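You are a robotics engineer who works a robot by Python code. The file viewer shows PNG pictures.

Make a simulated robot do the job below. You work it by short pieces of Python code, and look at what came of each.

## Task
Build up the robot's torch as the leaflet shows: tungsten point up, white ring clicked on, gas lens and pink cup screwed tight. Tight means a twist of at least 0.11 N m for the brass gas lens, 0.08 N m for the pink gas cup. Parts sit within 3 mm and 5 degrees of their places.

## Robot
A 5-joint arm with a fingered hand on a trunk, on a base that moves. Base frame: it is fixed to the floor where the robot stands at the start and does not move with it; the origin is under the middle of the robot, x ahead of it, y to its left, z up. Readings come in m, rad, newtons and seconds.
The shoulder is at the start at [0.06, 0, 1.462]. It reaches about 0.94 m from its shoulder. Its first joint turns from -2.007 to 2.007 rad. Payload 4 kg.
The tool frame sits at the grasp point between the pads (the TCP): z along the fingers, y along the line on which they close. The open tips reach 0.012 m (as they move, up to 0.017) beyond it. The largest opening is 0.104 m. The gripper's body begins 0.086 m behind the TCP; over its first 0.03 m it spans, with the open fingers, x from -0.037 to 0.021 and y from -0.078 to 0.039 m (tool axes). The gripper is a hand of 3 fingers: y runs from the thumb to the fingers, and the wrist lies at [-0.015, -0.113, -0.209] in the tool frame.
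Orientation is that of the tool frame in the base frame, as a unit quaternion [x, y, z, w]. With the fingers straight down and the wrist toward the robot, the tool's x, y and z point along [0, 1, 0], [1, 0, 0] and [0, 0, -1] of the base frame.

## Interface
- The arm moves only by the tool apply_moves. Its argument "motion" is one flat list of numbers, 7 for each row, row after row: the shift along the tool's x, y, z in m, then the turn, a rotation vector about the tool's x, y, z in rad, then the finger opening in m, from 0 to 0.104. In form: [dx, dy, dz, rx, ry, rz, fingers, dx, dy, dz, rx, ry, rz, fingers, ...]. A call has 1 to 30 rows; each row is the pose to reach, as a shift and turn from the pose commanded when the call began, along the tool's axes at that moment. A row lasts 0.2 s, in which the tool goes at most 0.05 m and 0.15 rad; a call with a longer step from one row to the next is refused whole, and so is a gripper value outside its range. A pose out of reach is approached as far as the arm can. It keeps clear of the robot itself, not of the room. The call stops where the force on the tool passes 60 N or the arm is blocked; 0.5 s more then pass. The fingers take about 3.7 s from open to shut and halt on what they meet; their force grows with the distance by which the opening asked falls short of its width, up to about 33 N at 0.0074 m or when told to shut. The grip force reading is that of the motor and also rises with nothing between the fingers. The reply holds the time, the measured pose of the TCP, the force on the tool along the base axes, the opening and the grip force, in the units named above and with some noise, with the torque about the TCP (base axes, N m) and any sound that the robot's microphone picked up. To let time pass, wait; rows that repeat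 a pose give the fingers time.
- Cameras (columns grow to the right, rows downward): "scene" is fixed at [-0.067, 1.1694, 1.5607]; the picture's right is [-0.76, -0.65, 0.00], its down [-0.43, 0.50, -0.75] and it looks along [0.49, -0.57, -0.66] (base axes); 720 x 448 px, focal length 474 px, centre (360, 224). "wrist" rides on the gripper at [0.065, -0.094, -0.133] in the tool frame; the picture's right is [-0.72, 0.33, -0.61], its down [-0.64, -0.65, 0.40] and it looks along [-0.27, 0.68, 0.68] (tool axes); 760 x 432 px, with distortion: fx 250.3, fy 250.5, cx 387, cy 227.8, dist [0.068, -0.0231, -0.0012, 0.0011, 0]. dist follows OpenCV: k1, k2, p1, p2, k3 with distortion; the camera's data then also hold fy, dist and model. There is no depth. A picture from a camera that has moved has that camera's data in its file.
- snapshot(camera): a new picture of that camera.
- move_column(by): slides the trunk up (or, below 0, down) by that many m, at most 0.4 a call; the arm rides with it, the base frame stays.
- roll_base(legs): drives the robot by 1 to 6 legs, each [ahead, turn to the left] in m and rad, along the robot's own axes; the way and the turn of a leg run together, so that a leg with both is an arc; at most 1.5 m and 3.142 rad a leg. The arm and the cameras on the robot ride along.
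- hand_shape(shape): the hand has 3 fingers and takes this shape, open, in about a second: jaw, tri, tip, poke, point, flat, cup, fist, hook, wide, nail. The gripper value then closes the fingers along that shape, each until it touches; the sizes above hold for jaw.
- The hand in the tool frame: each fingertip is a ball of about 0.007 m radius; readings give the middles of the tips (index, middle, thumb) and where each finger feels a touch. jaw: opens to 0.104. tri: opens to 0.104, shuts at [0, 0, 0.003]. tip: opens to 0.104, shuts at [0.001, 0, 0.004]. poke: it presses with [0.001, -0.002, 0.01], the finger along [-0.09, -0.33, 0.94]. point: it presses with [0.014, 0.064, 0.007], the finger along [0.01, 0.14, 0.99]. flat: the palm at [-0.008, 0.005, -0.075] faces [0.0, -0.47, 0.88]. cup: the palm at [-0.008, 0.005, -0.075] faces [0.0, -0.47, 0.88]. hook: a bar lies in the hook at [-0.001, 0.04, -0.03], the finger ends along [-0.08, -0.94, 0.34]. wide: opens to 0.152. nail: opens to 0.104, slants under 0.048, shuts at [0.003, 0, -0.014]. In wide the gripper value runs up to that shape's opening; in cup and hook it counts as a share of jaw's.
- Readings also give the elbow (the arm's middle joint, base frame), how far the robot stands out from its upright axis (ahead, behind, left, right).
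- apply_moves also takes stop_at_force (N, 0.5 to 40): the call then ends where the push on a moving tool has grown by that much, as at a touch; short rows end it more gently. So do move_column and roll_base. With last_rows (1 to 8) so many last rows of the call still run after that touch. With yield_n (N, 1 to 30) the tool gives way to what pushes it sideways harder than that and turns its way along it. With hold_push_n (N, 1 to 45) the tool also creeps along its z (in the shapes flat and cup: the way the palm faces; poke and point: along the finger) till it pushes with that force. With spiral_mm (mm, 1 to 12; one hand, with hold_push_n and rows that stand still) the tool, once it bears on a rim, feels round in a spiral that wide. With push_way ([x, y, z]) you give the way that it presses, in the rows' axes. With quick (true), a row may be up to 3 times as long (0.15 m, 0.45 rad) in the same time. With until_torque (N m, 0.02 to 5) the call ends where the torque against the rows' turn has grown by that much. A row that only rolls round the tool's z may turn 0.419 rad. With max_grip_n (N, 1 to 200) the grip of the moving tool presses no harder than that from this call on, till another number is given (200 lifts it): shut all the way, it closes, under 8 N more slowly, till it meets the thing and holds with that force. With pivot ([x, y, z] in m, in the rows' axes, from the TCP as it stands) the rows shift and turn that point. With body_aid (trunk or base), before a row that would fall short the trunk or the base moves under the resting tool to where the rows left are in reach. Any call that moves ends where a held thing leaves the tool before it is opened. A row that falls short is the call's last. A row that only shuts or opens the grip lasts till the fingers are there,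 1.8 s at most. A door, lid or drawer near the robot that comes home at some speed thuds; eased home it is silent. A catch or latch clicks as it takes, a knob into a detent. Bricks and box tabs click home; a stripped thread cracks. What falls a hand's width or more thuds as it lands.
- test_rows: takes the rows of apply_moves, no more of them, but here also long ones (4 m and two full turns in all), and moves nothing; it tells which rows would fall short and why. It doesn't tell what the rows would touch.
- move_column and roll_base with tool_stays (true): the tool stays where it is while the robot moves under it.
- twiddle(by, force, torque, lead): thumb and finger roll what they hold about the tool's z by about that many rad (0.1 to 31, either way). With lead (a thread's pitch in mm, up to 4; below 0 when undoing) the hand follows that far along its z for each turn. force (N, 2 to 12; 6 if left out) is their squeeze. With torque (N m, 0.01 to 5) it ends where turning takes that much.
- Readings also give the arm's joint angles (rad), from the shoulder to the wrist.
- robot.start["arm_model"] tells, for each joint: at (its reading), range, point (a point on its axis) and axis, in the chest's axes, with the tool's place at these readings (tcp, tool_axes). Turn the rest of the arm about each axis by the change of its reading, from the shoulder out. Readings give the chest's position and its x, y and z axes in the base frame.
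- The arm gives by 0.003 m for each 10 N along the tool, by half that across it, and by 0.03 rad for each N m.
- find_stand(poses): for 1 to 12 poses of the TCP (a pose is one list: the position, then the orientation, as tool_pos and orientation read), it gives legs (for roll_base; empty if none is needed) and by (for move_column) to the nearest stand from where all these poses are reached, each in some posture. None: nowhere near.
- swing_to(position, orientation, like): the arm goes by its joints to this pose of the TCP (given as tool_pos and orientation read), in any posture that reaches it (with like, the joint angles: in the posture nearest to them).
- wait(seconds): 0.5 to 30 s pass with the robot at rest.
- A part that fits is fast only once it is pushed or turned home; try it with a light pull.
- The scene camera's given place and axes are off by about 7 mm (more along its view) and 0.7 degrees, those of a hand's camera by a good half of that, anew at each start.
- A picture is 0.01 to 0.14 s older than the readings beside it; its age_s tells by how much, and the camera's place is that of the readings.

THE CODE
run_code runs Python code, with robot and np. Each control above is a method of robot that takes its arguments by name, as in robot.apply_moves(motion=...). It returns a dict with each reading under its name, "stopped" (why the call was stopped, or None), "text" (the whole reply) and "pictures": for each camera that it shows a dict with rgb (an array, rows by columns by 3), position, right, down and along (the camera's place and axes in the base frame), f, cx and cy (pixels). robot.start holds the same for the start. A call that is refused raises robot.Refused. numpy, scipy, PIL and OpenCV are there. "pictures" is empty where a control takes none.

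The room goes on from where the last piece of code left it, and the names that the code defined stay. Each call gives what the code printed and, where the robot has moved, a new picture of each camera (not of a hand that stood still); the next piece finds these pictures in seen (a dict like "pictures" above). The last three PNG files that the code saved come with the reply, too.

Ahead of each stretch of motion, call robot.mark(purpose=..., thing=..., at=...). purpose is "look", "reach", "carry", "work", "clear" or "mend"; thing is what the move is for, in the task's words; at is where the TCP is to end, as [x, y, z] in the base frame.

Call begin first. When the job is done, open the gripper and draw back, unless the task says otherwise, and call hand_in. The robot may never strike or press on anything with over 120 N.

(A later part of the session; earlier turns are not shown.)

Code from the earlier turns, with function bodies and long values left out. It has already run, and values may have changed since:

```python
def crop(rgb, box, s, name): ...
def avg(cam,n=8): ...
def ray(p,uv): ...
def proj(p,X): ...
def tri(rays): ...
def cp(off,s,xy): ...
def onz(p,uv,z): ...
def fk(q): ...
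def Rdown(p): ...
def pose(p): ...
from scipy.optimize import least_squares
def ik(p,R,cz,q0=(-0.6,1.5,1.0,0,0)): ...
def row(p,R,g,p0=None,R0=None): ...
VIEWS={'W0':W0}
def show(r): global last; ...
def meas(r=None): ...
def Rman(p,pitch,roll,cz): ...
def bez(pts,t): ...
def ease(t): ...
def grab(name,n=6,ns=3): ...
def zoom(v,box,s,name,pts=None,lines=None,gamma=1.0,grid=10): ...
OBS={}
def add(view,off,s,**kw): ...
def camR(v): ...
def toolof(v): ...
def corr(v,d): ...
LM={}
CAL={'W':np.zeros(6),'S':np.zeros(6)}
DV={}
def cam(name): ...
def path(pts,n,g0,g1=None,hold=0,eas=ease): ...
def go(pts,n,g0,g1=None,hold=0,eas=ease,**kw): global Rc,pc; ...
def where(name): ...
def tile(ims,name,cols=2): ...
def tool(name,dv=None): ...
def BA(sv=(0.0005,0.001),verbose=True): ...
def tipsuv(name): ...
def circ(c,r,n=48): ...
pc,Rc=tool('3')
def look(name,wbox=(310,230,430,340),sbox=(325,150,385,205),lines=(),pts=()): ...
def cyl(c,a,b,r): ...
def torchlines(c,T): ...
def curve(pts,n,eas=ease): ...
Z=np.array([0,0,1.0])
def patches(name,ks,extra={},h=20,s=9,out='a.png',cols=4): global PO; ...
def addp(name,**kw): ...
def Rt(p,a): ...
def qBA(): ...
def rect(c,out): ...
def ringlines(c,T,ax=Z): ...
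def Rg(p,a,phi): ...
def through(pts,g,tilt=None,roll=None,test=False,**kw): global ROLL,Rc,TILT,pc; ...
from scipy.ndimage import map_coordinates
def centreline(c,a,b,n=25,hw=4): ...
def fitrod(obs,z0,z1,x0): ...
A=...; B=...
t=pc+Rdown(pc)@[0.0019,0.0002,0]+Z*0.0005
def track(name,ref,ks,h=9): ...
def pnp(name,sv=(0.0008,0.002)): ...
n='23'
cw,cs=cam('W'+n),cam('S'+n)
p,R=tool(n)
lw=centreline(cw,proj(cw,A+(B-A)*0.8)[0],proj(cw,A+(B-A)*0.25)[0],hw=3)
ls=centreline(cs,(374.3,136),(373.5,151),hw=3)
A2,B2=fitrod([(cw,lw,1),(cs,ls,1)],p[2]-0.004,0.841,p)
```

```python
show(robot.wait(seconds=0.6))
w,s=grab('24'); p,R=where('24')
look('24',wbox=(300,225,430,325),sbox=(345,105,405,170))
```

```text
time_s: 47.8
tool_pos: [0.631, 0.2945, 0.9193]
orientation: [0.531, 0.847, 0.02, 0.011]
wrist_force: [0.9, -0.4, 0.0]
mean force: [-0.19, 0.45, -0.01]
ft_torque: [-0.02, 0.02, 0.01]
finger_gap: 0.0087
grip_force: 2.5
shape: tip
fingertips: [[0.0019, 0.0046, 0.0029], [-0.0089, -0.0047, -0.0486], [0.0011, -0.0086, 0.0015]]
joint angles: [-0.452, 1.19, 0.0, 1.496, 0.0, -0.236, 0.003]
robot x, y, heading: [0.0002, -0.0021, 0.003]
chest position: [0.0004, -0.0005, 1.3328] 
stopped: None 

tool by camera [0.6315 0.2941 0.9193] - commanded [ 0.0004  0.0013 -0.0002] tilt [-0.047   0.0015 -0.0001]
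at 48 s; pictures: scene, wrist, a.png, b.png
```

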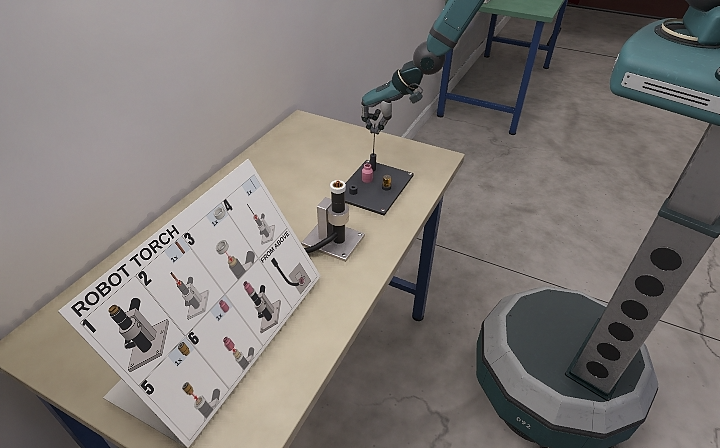

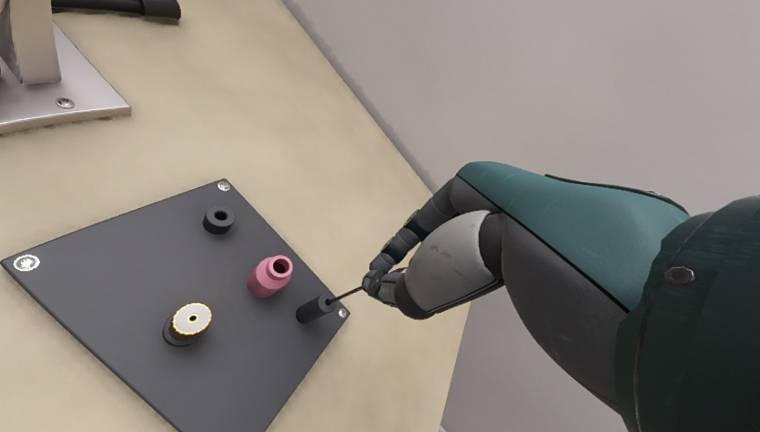

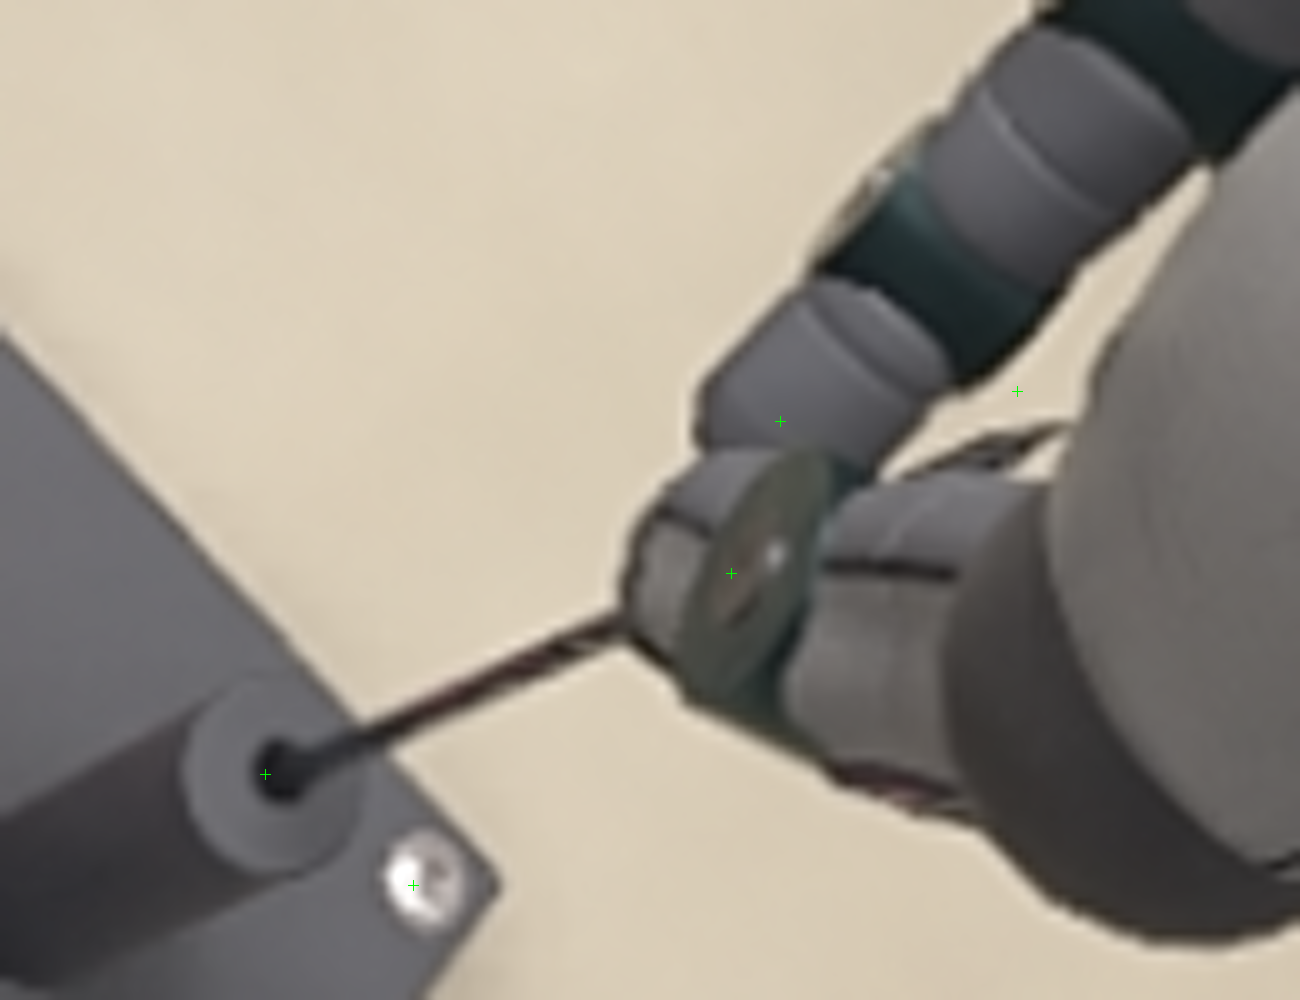

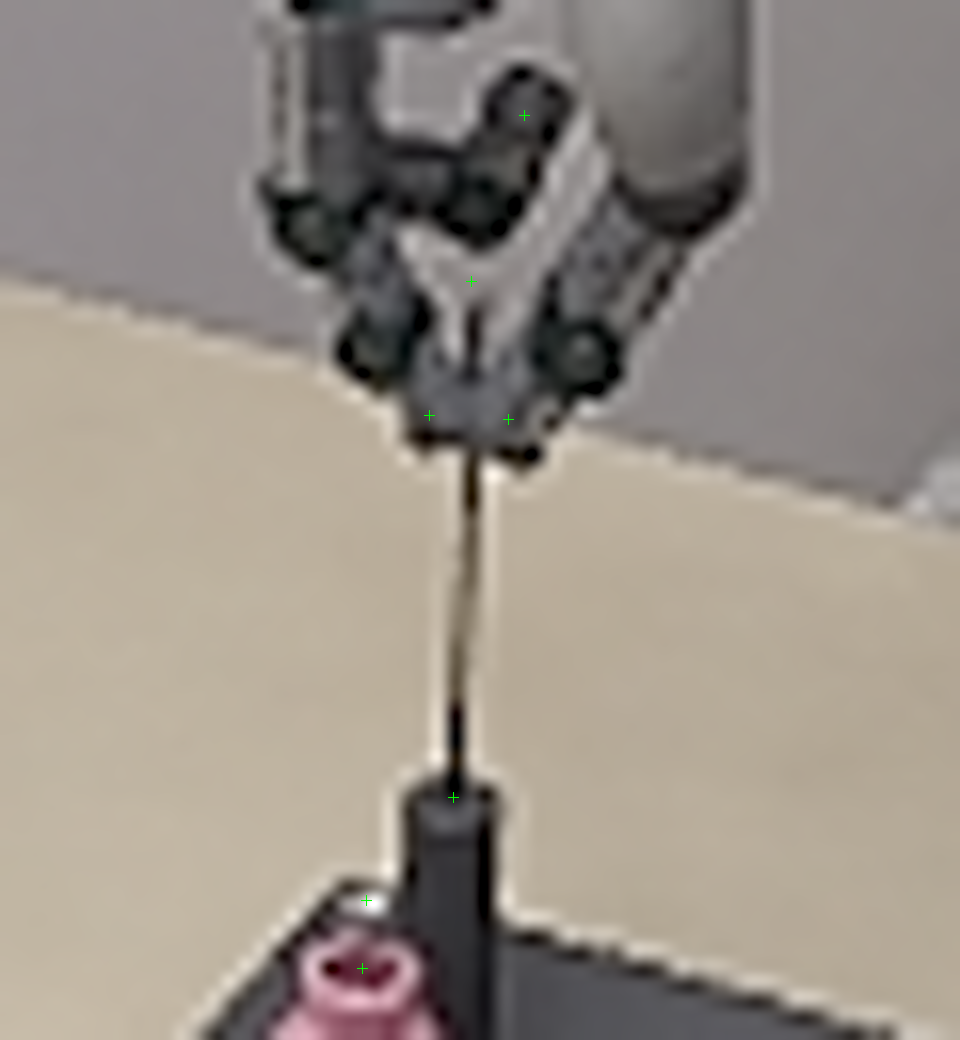

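```python
track('W24','W22',['sNL','sFL','chold','lens','sFR','cup','whold']); pnp('W24')
n='24'; cw,cs=cam('W'+n),cam('S'+n); p,R=tool(n)
lw=np.r_[centreline(cw,cp((300,225),10,(400,720)),cp((300,225),10,(590,635)),hw=3),[cp((300,225),10,(1060,430))]*5]; ls=centreline(cs,(374.3,136),(373.5,151),hw=3)
A,B=fitrod([(cw,lw,1),(cs,ls,1)],p[2]-0.004,0.841,p); print(R.T@(A-p),A,B-LM['whold'])
tile([zoom(VIEWS[k],(355,240,415,310),9,None,gamma=0.65) for k in ('W20','W21','W22','W23','W24','W6')],'a.png',3)
tile([zoom(VIEWS[k],(357,108,393,140),15,None,gamma=0.7) for k in ('S20','S21','S22','S23','S24')]+[zoom(VIEWS['S6'],(318,110,354,142),15,None,gamma=0.7)],'b.png',3)
```

```text
pnp ['sFL', 'chold', 'lens', 'sFR', 'cup', 'whold'] [-0.0012  0.0003 -0.0001  0.0003 -0.0008  0.0006] res px 0.34342045861501447
rms mm 0.12499863737559512
[-0.0037 -0.0021  0.0039] [0.6304 0.2904 0.9145] [ 0.0014 -0.0008 -0.0002]
at 48 s; pictures: a.png, b.png
```

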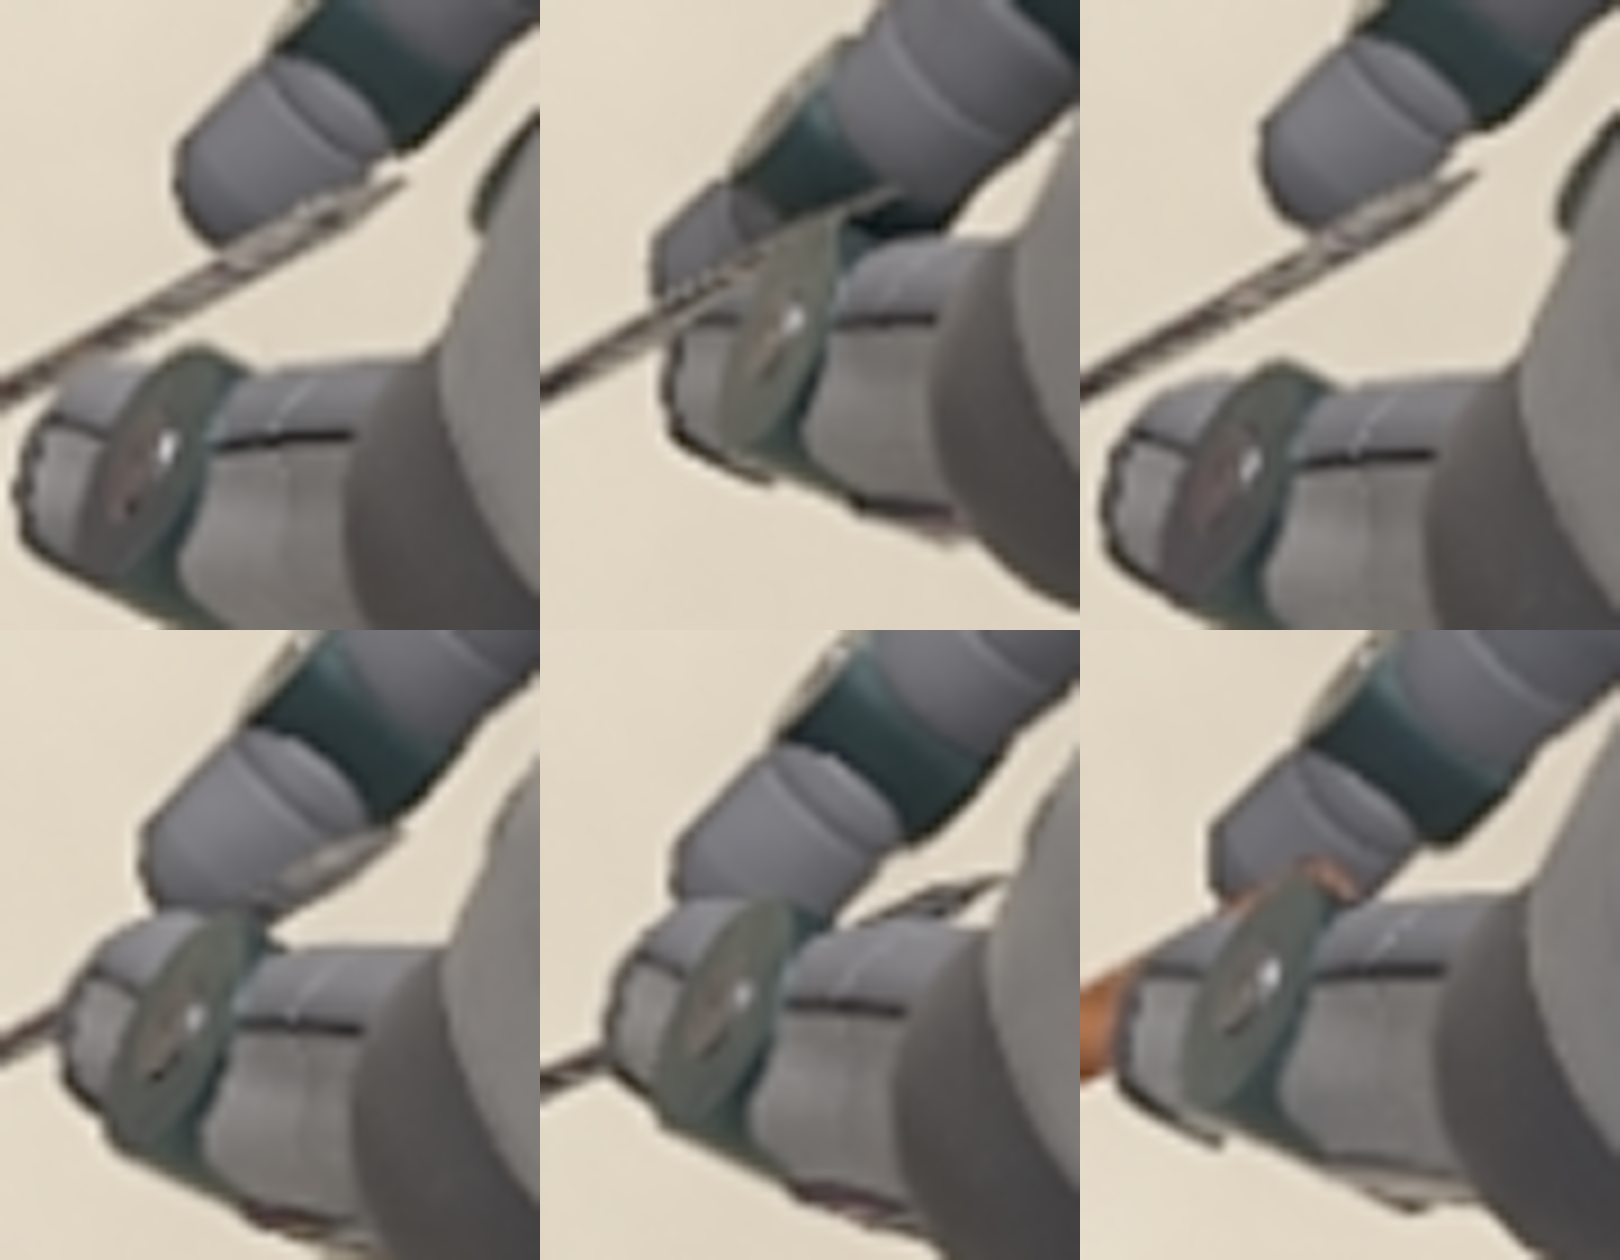

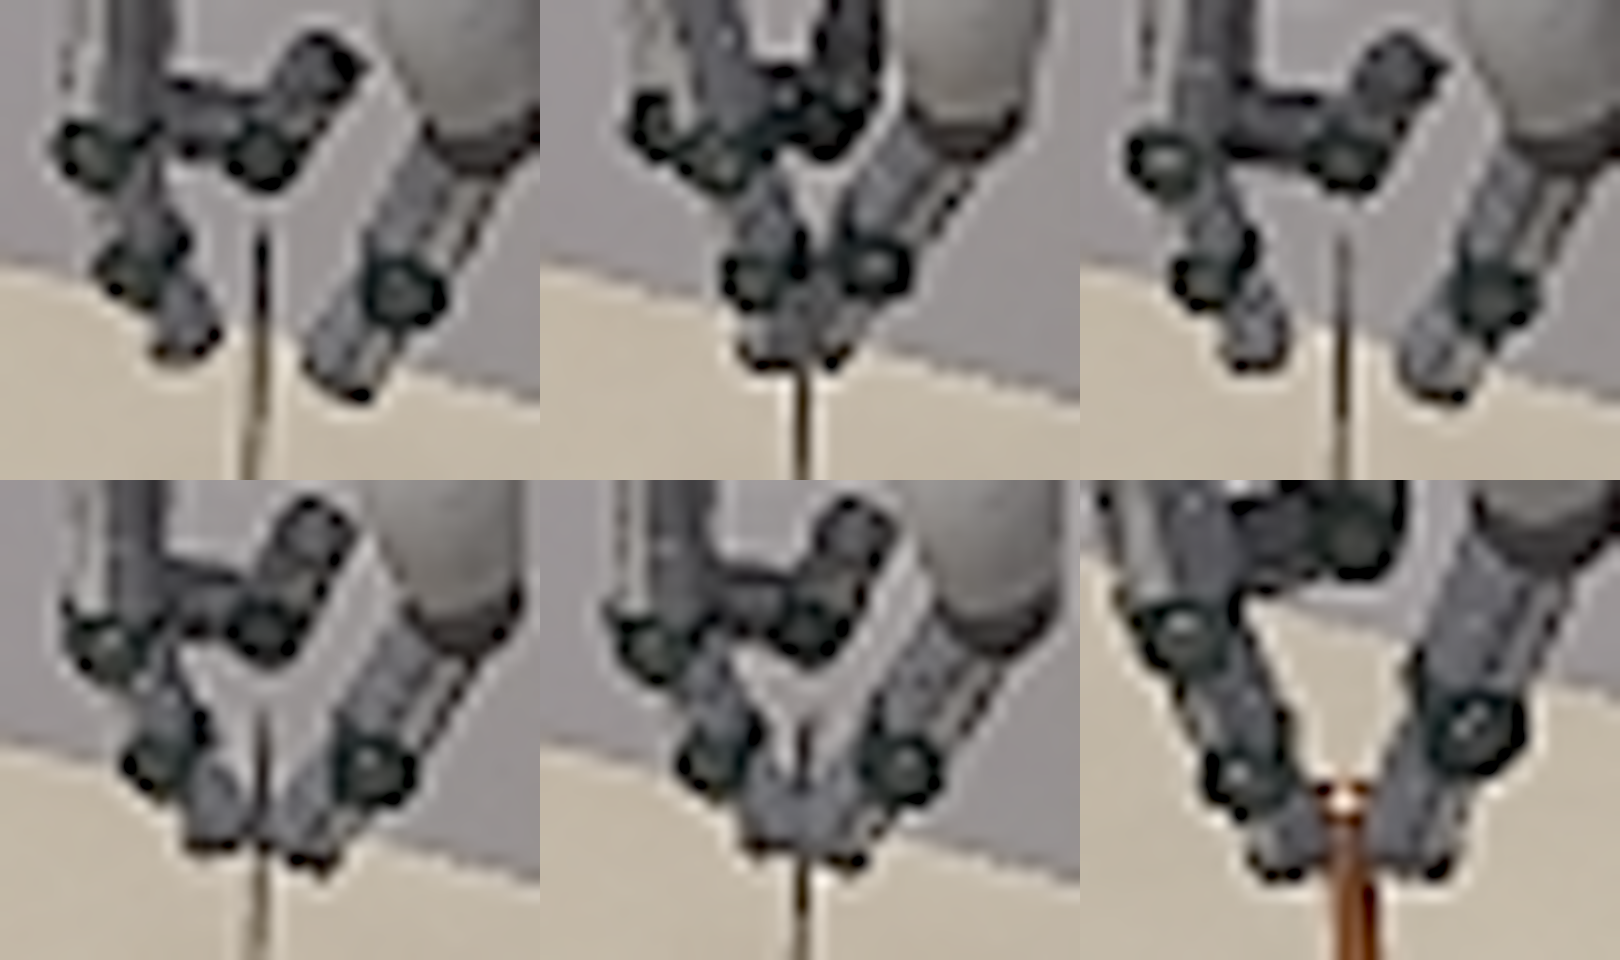

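```python
t=pc+Rdown(pc)@[-0.0050,-0.0010,0]
through([pc+(t-pc)*0.2,t],[0.02,0.03])
show(robot.hand_shape(shape='tri'))
w,s=grab('25'); p,R=where('25')
look('25',wbox=(300,200,430,325),sbox=(340,100,410,170))
```

```text
time_s: 48.7
tool_pos: [0.6322, 0.2887, 0.9176]
orientation: [0.535, 0.844, 0.02, 0.011]
wrist_force: [0.3, -0.5, 0.5]
ft_torque: [0.02, -0.01, -0.01]
finger_gap: 0.0289
grip_force: 0.1
shape: tip
fingertips: [[0.0002, 0.0225, 0.0037], [-0.0096, -0.0041, -0.0469], [0.0004, -0.0219, 0.003]]
joint angles: [-0.445, 1.189, 0.0, 1.501, 0.0, -0.239, 0.003]
joints allow a turn about the tool's z of: [0.0, 0.0]
robot x, y, heading: [0.0002, -0.0021, 0.003]
chest position: [0.0005, -0.0007, 1.3328] 
stopped: None 

time_s: 49.6
tool_pos: [0.6322, 0.2888, 0.9175]
orientation: [0.535, 0.844, 0.02, 0.011]
wrist_force: [0.6, -0.6, 0.4]
ft_torque: [0.0, 0.02, 0.02]
finger_gap: 0.0947
grip_force: 0.0
shape: tri
fingertips: [[0.0082, 0.0574, 0.0029], [-0.0107, 0.0526, 0.0038], [-0.0004, -0.0582, 0.0021]]
joint angles: [-0.445, 1.189, 0.0, 1.501, 0.0, -0.239, 0.003]
robot x, y, heading: [0.0002, -0.0021, 0.003]
chest position: [0.0005, -0.0007, 1.3328] 
stopped: None 

tool by camera [0.6321 0.2895 0.9184] - commanded [-0.0003  0.0016 -0.0011] tilt [-0.0468  0.0025  0.002 ]
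at 50 s; pictures: scene, wrist, a.png, b.png
```

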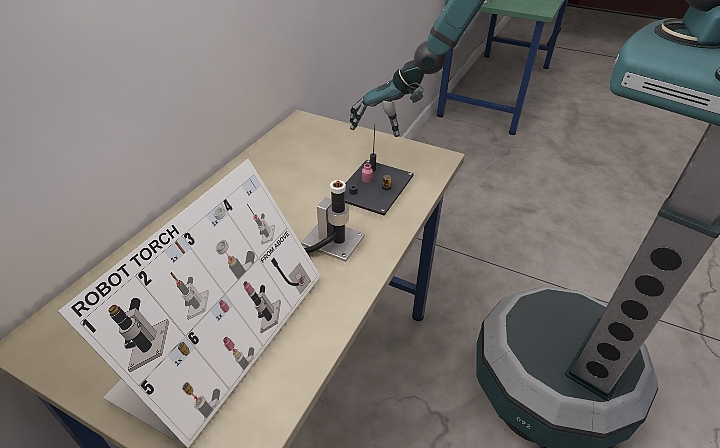

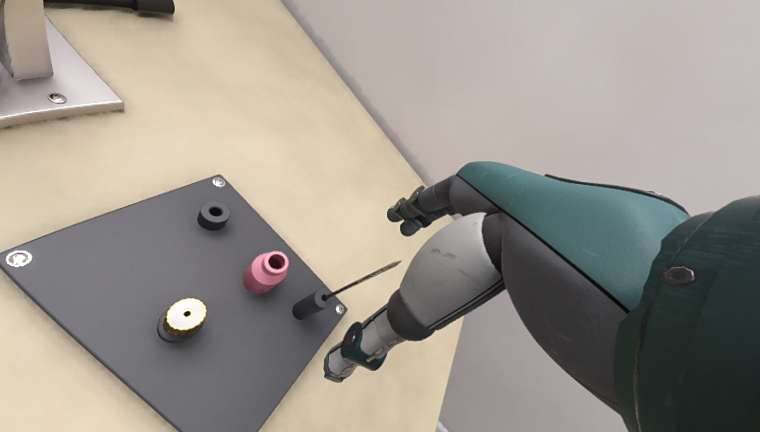

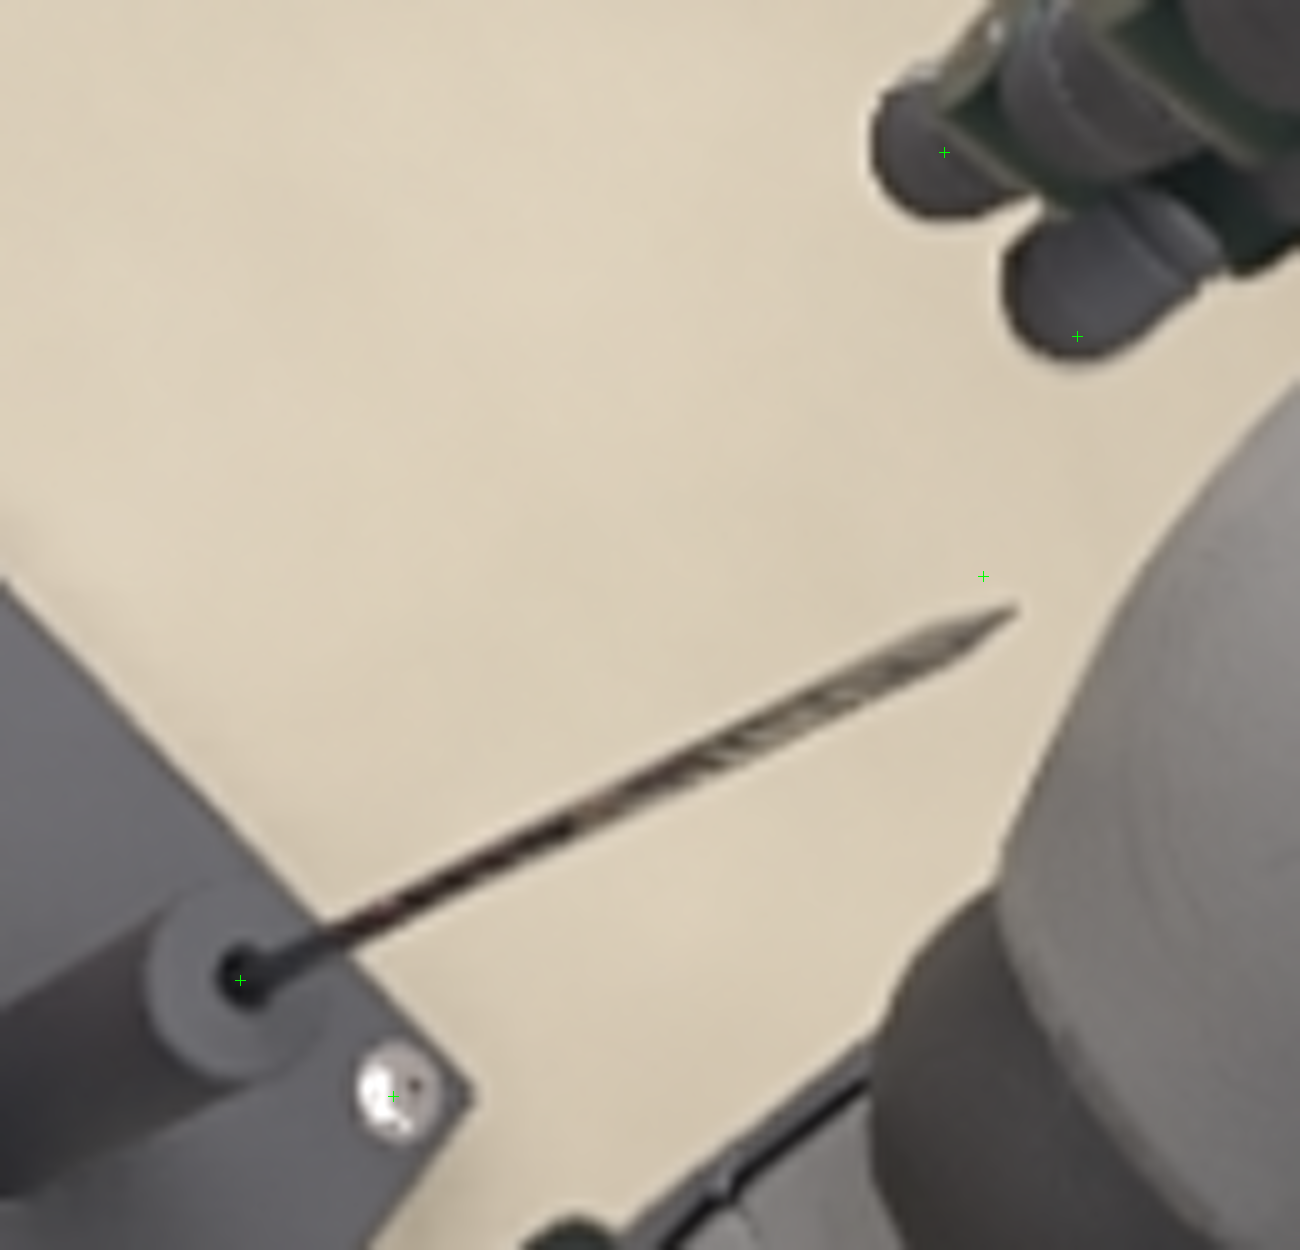

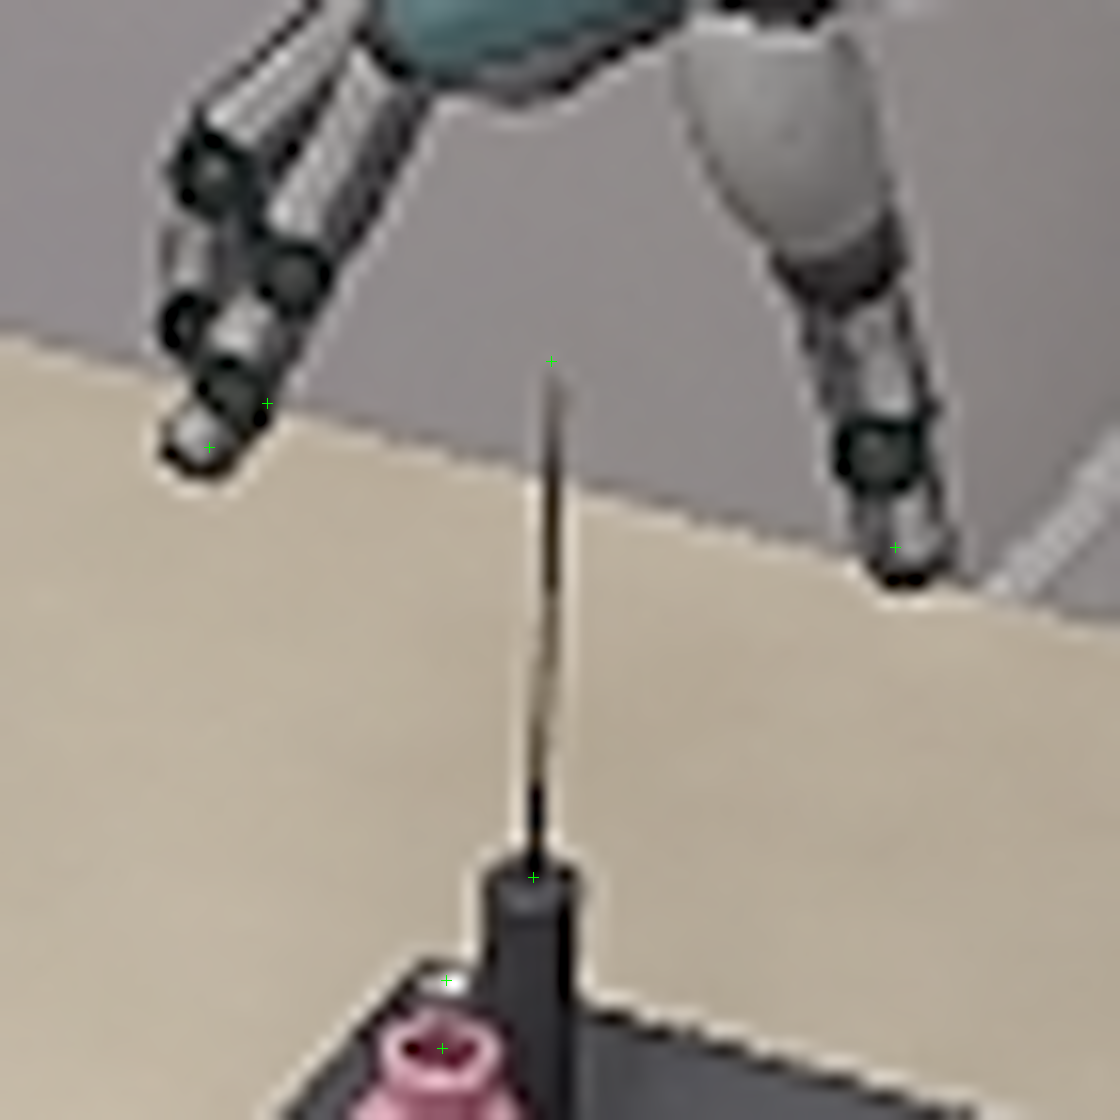

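```python
show(robot.hand_shape(shape='tip'))
through([pc,pc],0.015,max_grip_n=12)
def rodfit(n,ref='W22',hi=0.15):
    track('W'+n,ref,['sFL','chold','lens','sFR','cup','whold']); pnp('W'+n)
    cw,cs=cam('W'+n),cam('S'+n); p,R=tool(n)
    lw=centreline(cw,proj(cw,A+(B-A)*0.75)[0],proj(cw,A+(B-A)*hi)[0],hw=4); ls=centreline(cs,(374.3,136 if hi>0.2 else 127),(373.5,151),hw=3)
    A2,B2=fitrod([(cw,lw,1),(cs,ls,1)],p[2]-0.004,0.841,p); print('rod at pinch',R.T@(A2-p),'world',A2,'at holder',B2-LM['whold']); return A2,B2
w,s=grab('26'); p,R=where('26')
rodfit('25'); A,B=rodfit('26')
look('26',wbox=(300,225,430,325),sbox=(345,105,405,170))
```

```text
time_s: 50.7
tool_pos: [0.6322, 0.2888, 0.9175]
orientation: [0.535, 0.844, 0.02, 0.011]
wrist_force: [0.1, 0.0, -0.2]
ft_torque: [-0.03, -0.01, -0.01]
finger_gap: 0.0987
grip_force: 0.0
shape: tip
fingertips: [[0.0006, 0.0583, 0.0028], [-0.0094, -0.0032, -0.0448], [0.0003, -0.0585, 0.0019]]
joint angles: [-0.445, 1.189, 0.0, 1.501, 0.0, -0.239, 0.003]
robot x, y, heading: [0.0002, -0.0021, 0.003]
chest position: [0.0005, -0.0007, 1.3328] 
stopped: None 

time_s: 52.8
tool_pos: [0.6322, 0.2888, 0.9175]
orientation: [0.535, 0.844, 0.02, 0.011]
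wrist_force: [-0.3, -0.1, 0.5]
mean force: [-0.1, 0.06, 0.0]
ft_torque: [0.03, 0.03, 0.02]
finger_gap: 0.0148
grip_force: 0.0
shape: tip
fingertips: [[0.0003, 0.0144, 0.0045], [-0.0089, -0.0044, -0.0465], [0.0, -0.016, 0.0036]]
joint angles: [-0.445, 1.189, 0.0, 1.501, 0.0, -0.239, 0.003]
joints allow a turn about the tool's z of: [0.0, 0.0]
robot x, y, heading: [0.0002, -0.0021, 0.003]
chest position: [0.0005, -0.0007, 1.3328] 
stopped: None 

tool by camera [0.6321 0.2893 0.9184] - commanded [-0.0003  0.0015 -0.0011] tilt [-0.0467  0.0025  0.0019]
pnp ['sFL', 'chold', 'lens', 'sFR', 'cup', 'whold'] [-0.0004  0.0005  0.      0.0007 -0.0006 -0.    ] res px 0.2920420121191114
rms mm 0.24905839181823494
rod at pinch [0.0009 0.0002 0.004 ] world [0.6316 0.2905 0.9139] at holder [ 0.0004 -0.0006 -0.0002]
pnp ['sFL', 'chold', 'lens', 'sFR', 'cup', 'whold'] [-0.0005  0.0004  0.      0.0006 -0.0004 -0.    ] res px 0.29884432141579964
rms mm 0.3142608871362767
rod at pinch [0.0011 0.0003 0.004 ] world [0.6317 0.2906 0.9139] at holder [ 0.0004 -0.0007 -0.0002]
at 53 s; pictures: scene, wrist, a.png, b.png
```

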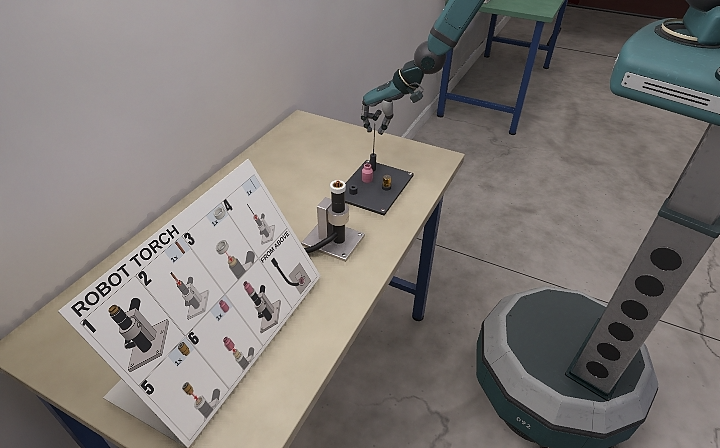

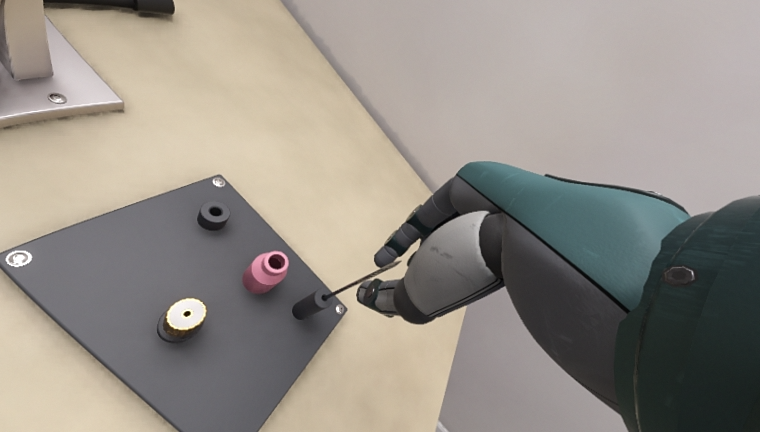

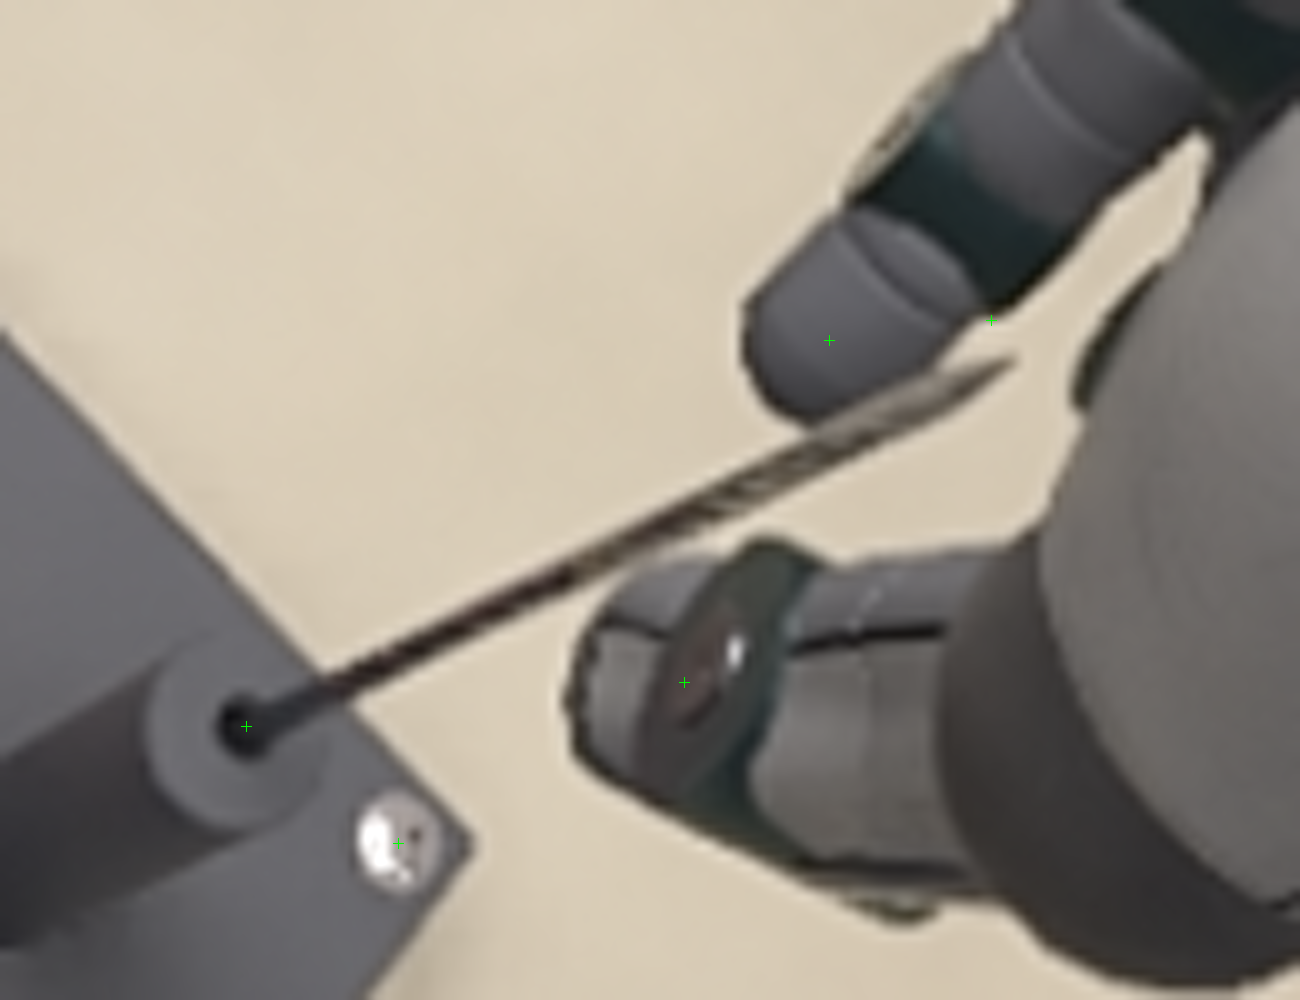

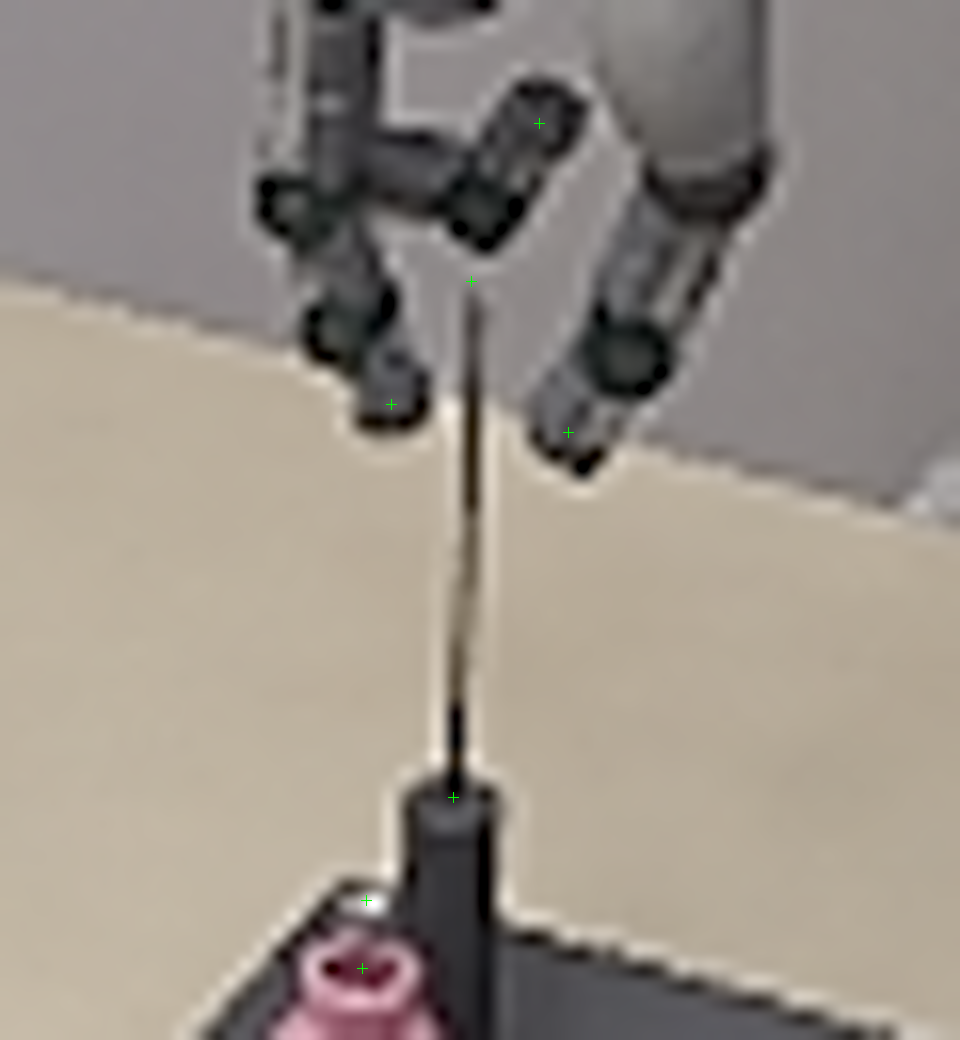

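```python
through([pc],0.0,max_grip_n=3)
w,s=grab('27'); p,R=where('27')
rodfit('27',hi=0.3)
look('27',wbox=(300,225,430,325),sbox=(345,105,405,170))
```

```text
time_s: 53.9
tool_pos: [0.6323, 0.2889, 0.9173]
orientation: [0.535, 0.844, 0.02, 0.011]
wrist_force: [0.7, 0.6, -0.4]
mean force: [-0.04, -0.05, -0.18]
ft_torque: [0.0, -0.01, 0.02]
finger_gap: 0.0
grip_force: 3.2
shape: tip
fingertips: [[0.0027, 0.0053, 0.0038], [-0.0085, -0.0044, -0.0497], [-0.0005, -0.0086, 0.0025]]
touch: [[0.0013, 0.0002, 0.0044], -, [0.0022, -0.0027, 0.003]]
joint angles: [-0.445, 1.189, 0.0, 1.499, 0.0, -0.239, 0.003]
joints allow a turn about the tool's z of: [0.0, 0.0]
robot x, y, heading: [0.0002, -0.0021, 0.003]
chest position: [0.0006, -0.0006, 1.3328] 
stopped: None 

tool by camera [0.6322 0.2894 0.9182] - commanded [-0.0002  0.0016 -0.0013] tilt [-0.0467  0.0025  0.002 ]
pnp ['sFL', 'chold', 'lens', 'sFR', 'cup', 'whold'] [-0.0004  0.0004 -0.0001  0.0005 -0.0004 -0.0001] res px 0.2547290581786683
rms mm 0.2186394051095002
rod at pinch [ 0.0024 -0.0014  0.0039] world [0.6296 0.2911 0.9139] at holder [-0.0005 -0.0004 -0.0002]
at 54 s; pictures: scene, wrist, a.png, b.png
```

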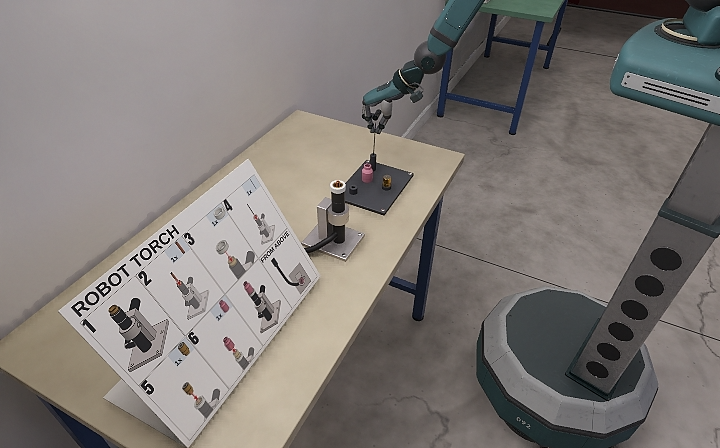

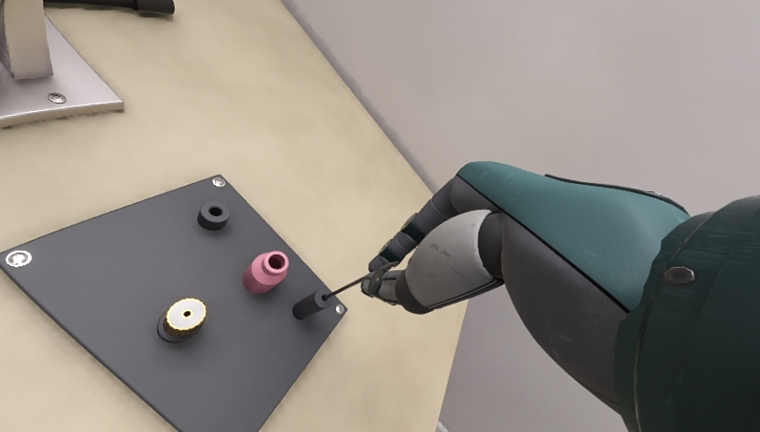

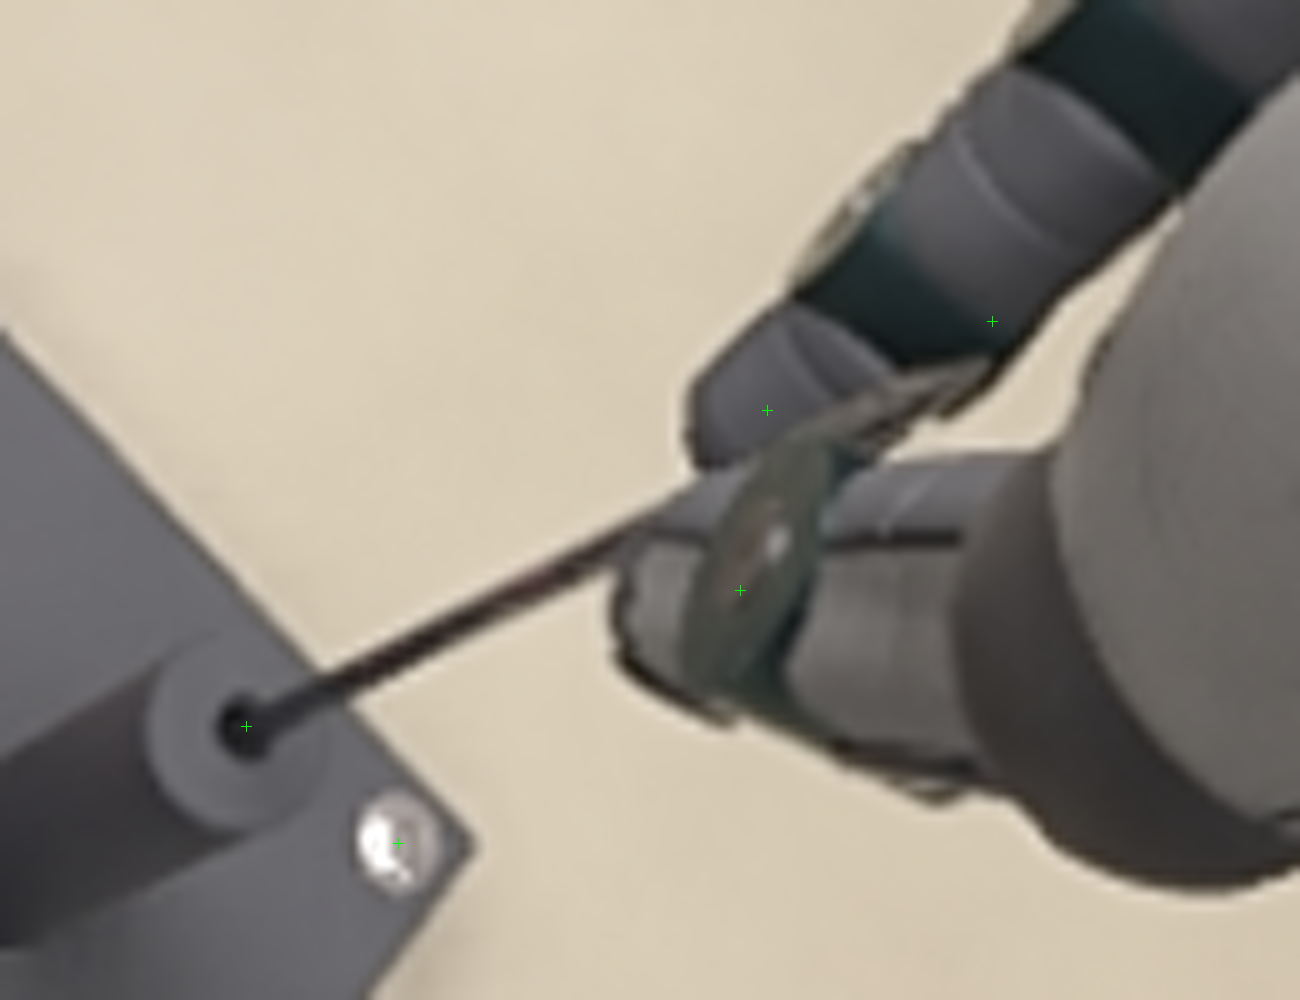

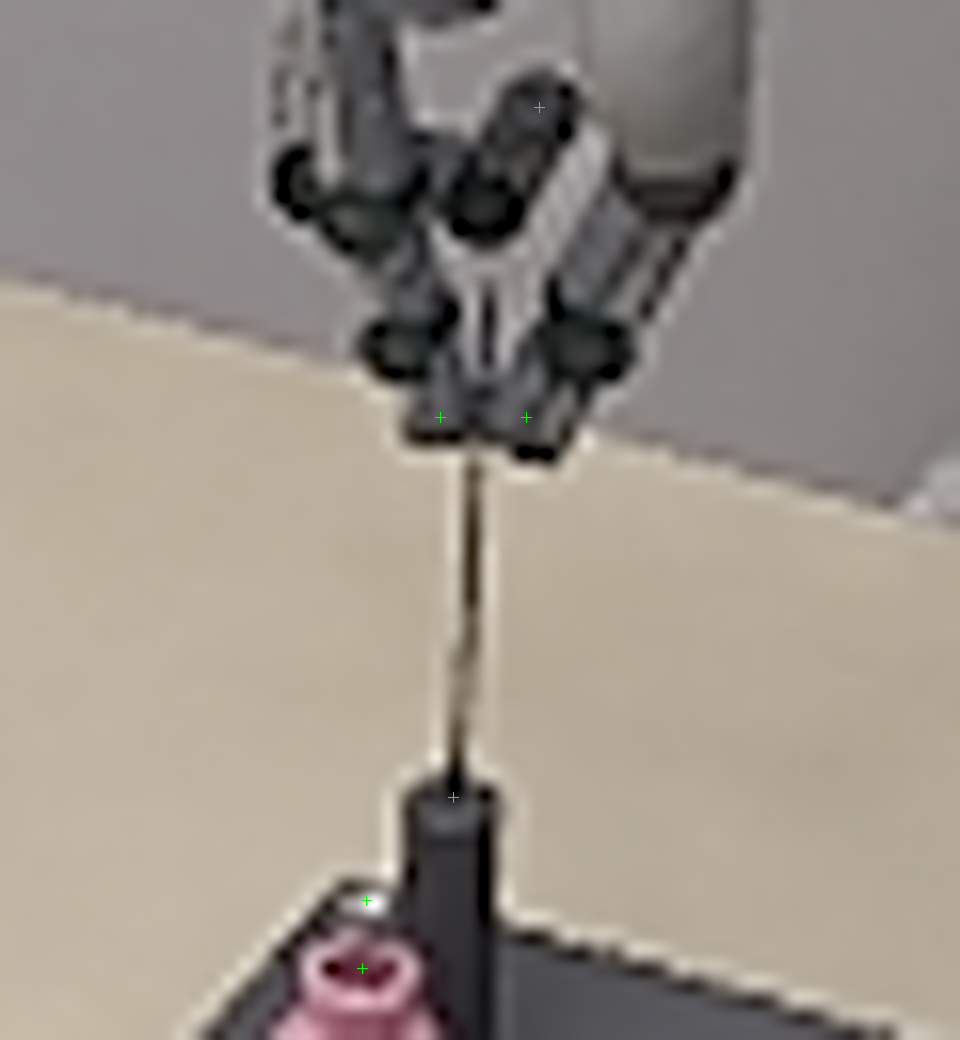

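```python
show(robot.wait(seconds=1.0))
w,s=grab('28'); p,R=where('28')
rodfit('28',hi=0.3)
tile([zoom(VIEWS[k],(335,235,415,315),10,None,gamma=0.7) for k in ('W27','W28')],'a.png',2)
tile([zoom(VIEWS[k],(357,108,393,160),15,None,gamma=0.7) for k in ('S27','S28')],'b.png',2)
```

```text
time_s: 54.9
tool_pos: [0.6322, 0.2888, 0.9175]
orientation: [0.535, 0.844, 0.02, 0.011]
wrist_force: [0.7, -0.4, 0.2]
mean force: [0.42, -0.04, 0.09]
ft_torque: [-0.01, 0.01, -0.01]
finger_gap: 0.0
grip_force: 3.3
shape: tip
fingertips: [[0.0027, 0.0053, 0.0038], [-0.0095, -0.0038, -0.0531], [-0.0005, -0.0086, 0.0025]]
touch: [[0.0016, 0.0013, 0.0035], -, [0.0023, -0.002, 0.003]]
joint angles: [-0.445, 1.189, 0.0, 1.501, 0.0, -0.239, 0.003]
robot x, y, heading: [0.0002, -0.0021, 0.003]
chest position: [0.0005, -0.0007, 1.3328] 
stopped: None 

tool by camera [0.6321 0.2895 0.9184] - commanded [-0.0003  0.0016 -0.0011] tilt [-0.0468  0.0026  0.002 ]
pnp ['sFL', 'chold', 'lens', 'sFR', 'cup', 'whold'] [-0.0004  0.0004 -0.0001  0.0005 -0.0003 -0.0001] res px 0.26675482786367866
rms mm 0.2363824625935705
rod at pinch [ 0.0027 -0.0015  0.0039] world [0.6293 0.2913 0.9141] at holder [-0.0002 -0.0005 -0.0002]
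at 55 s; pictures: scene, wrist, a.png, b.png
```

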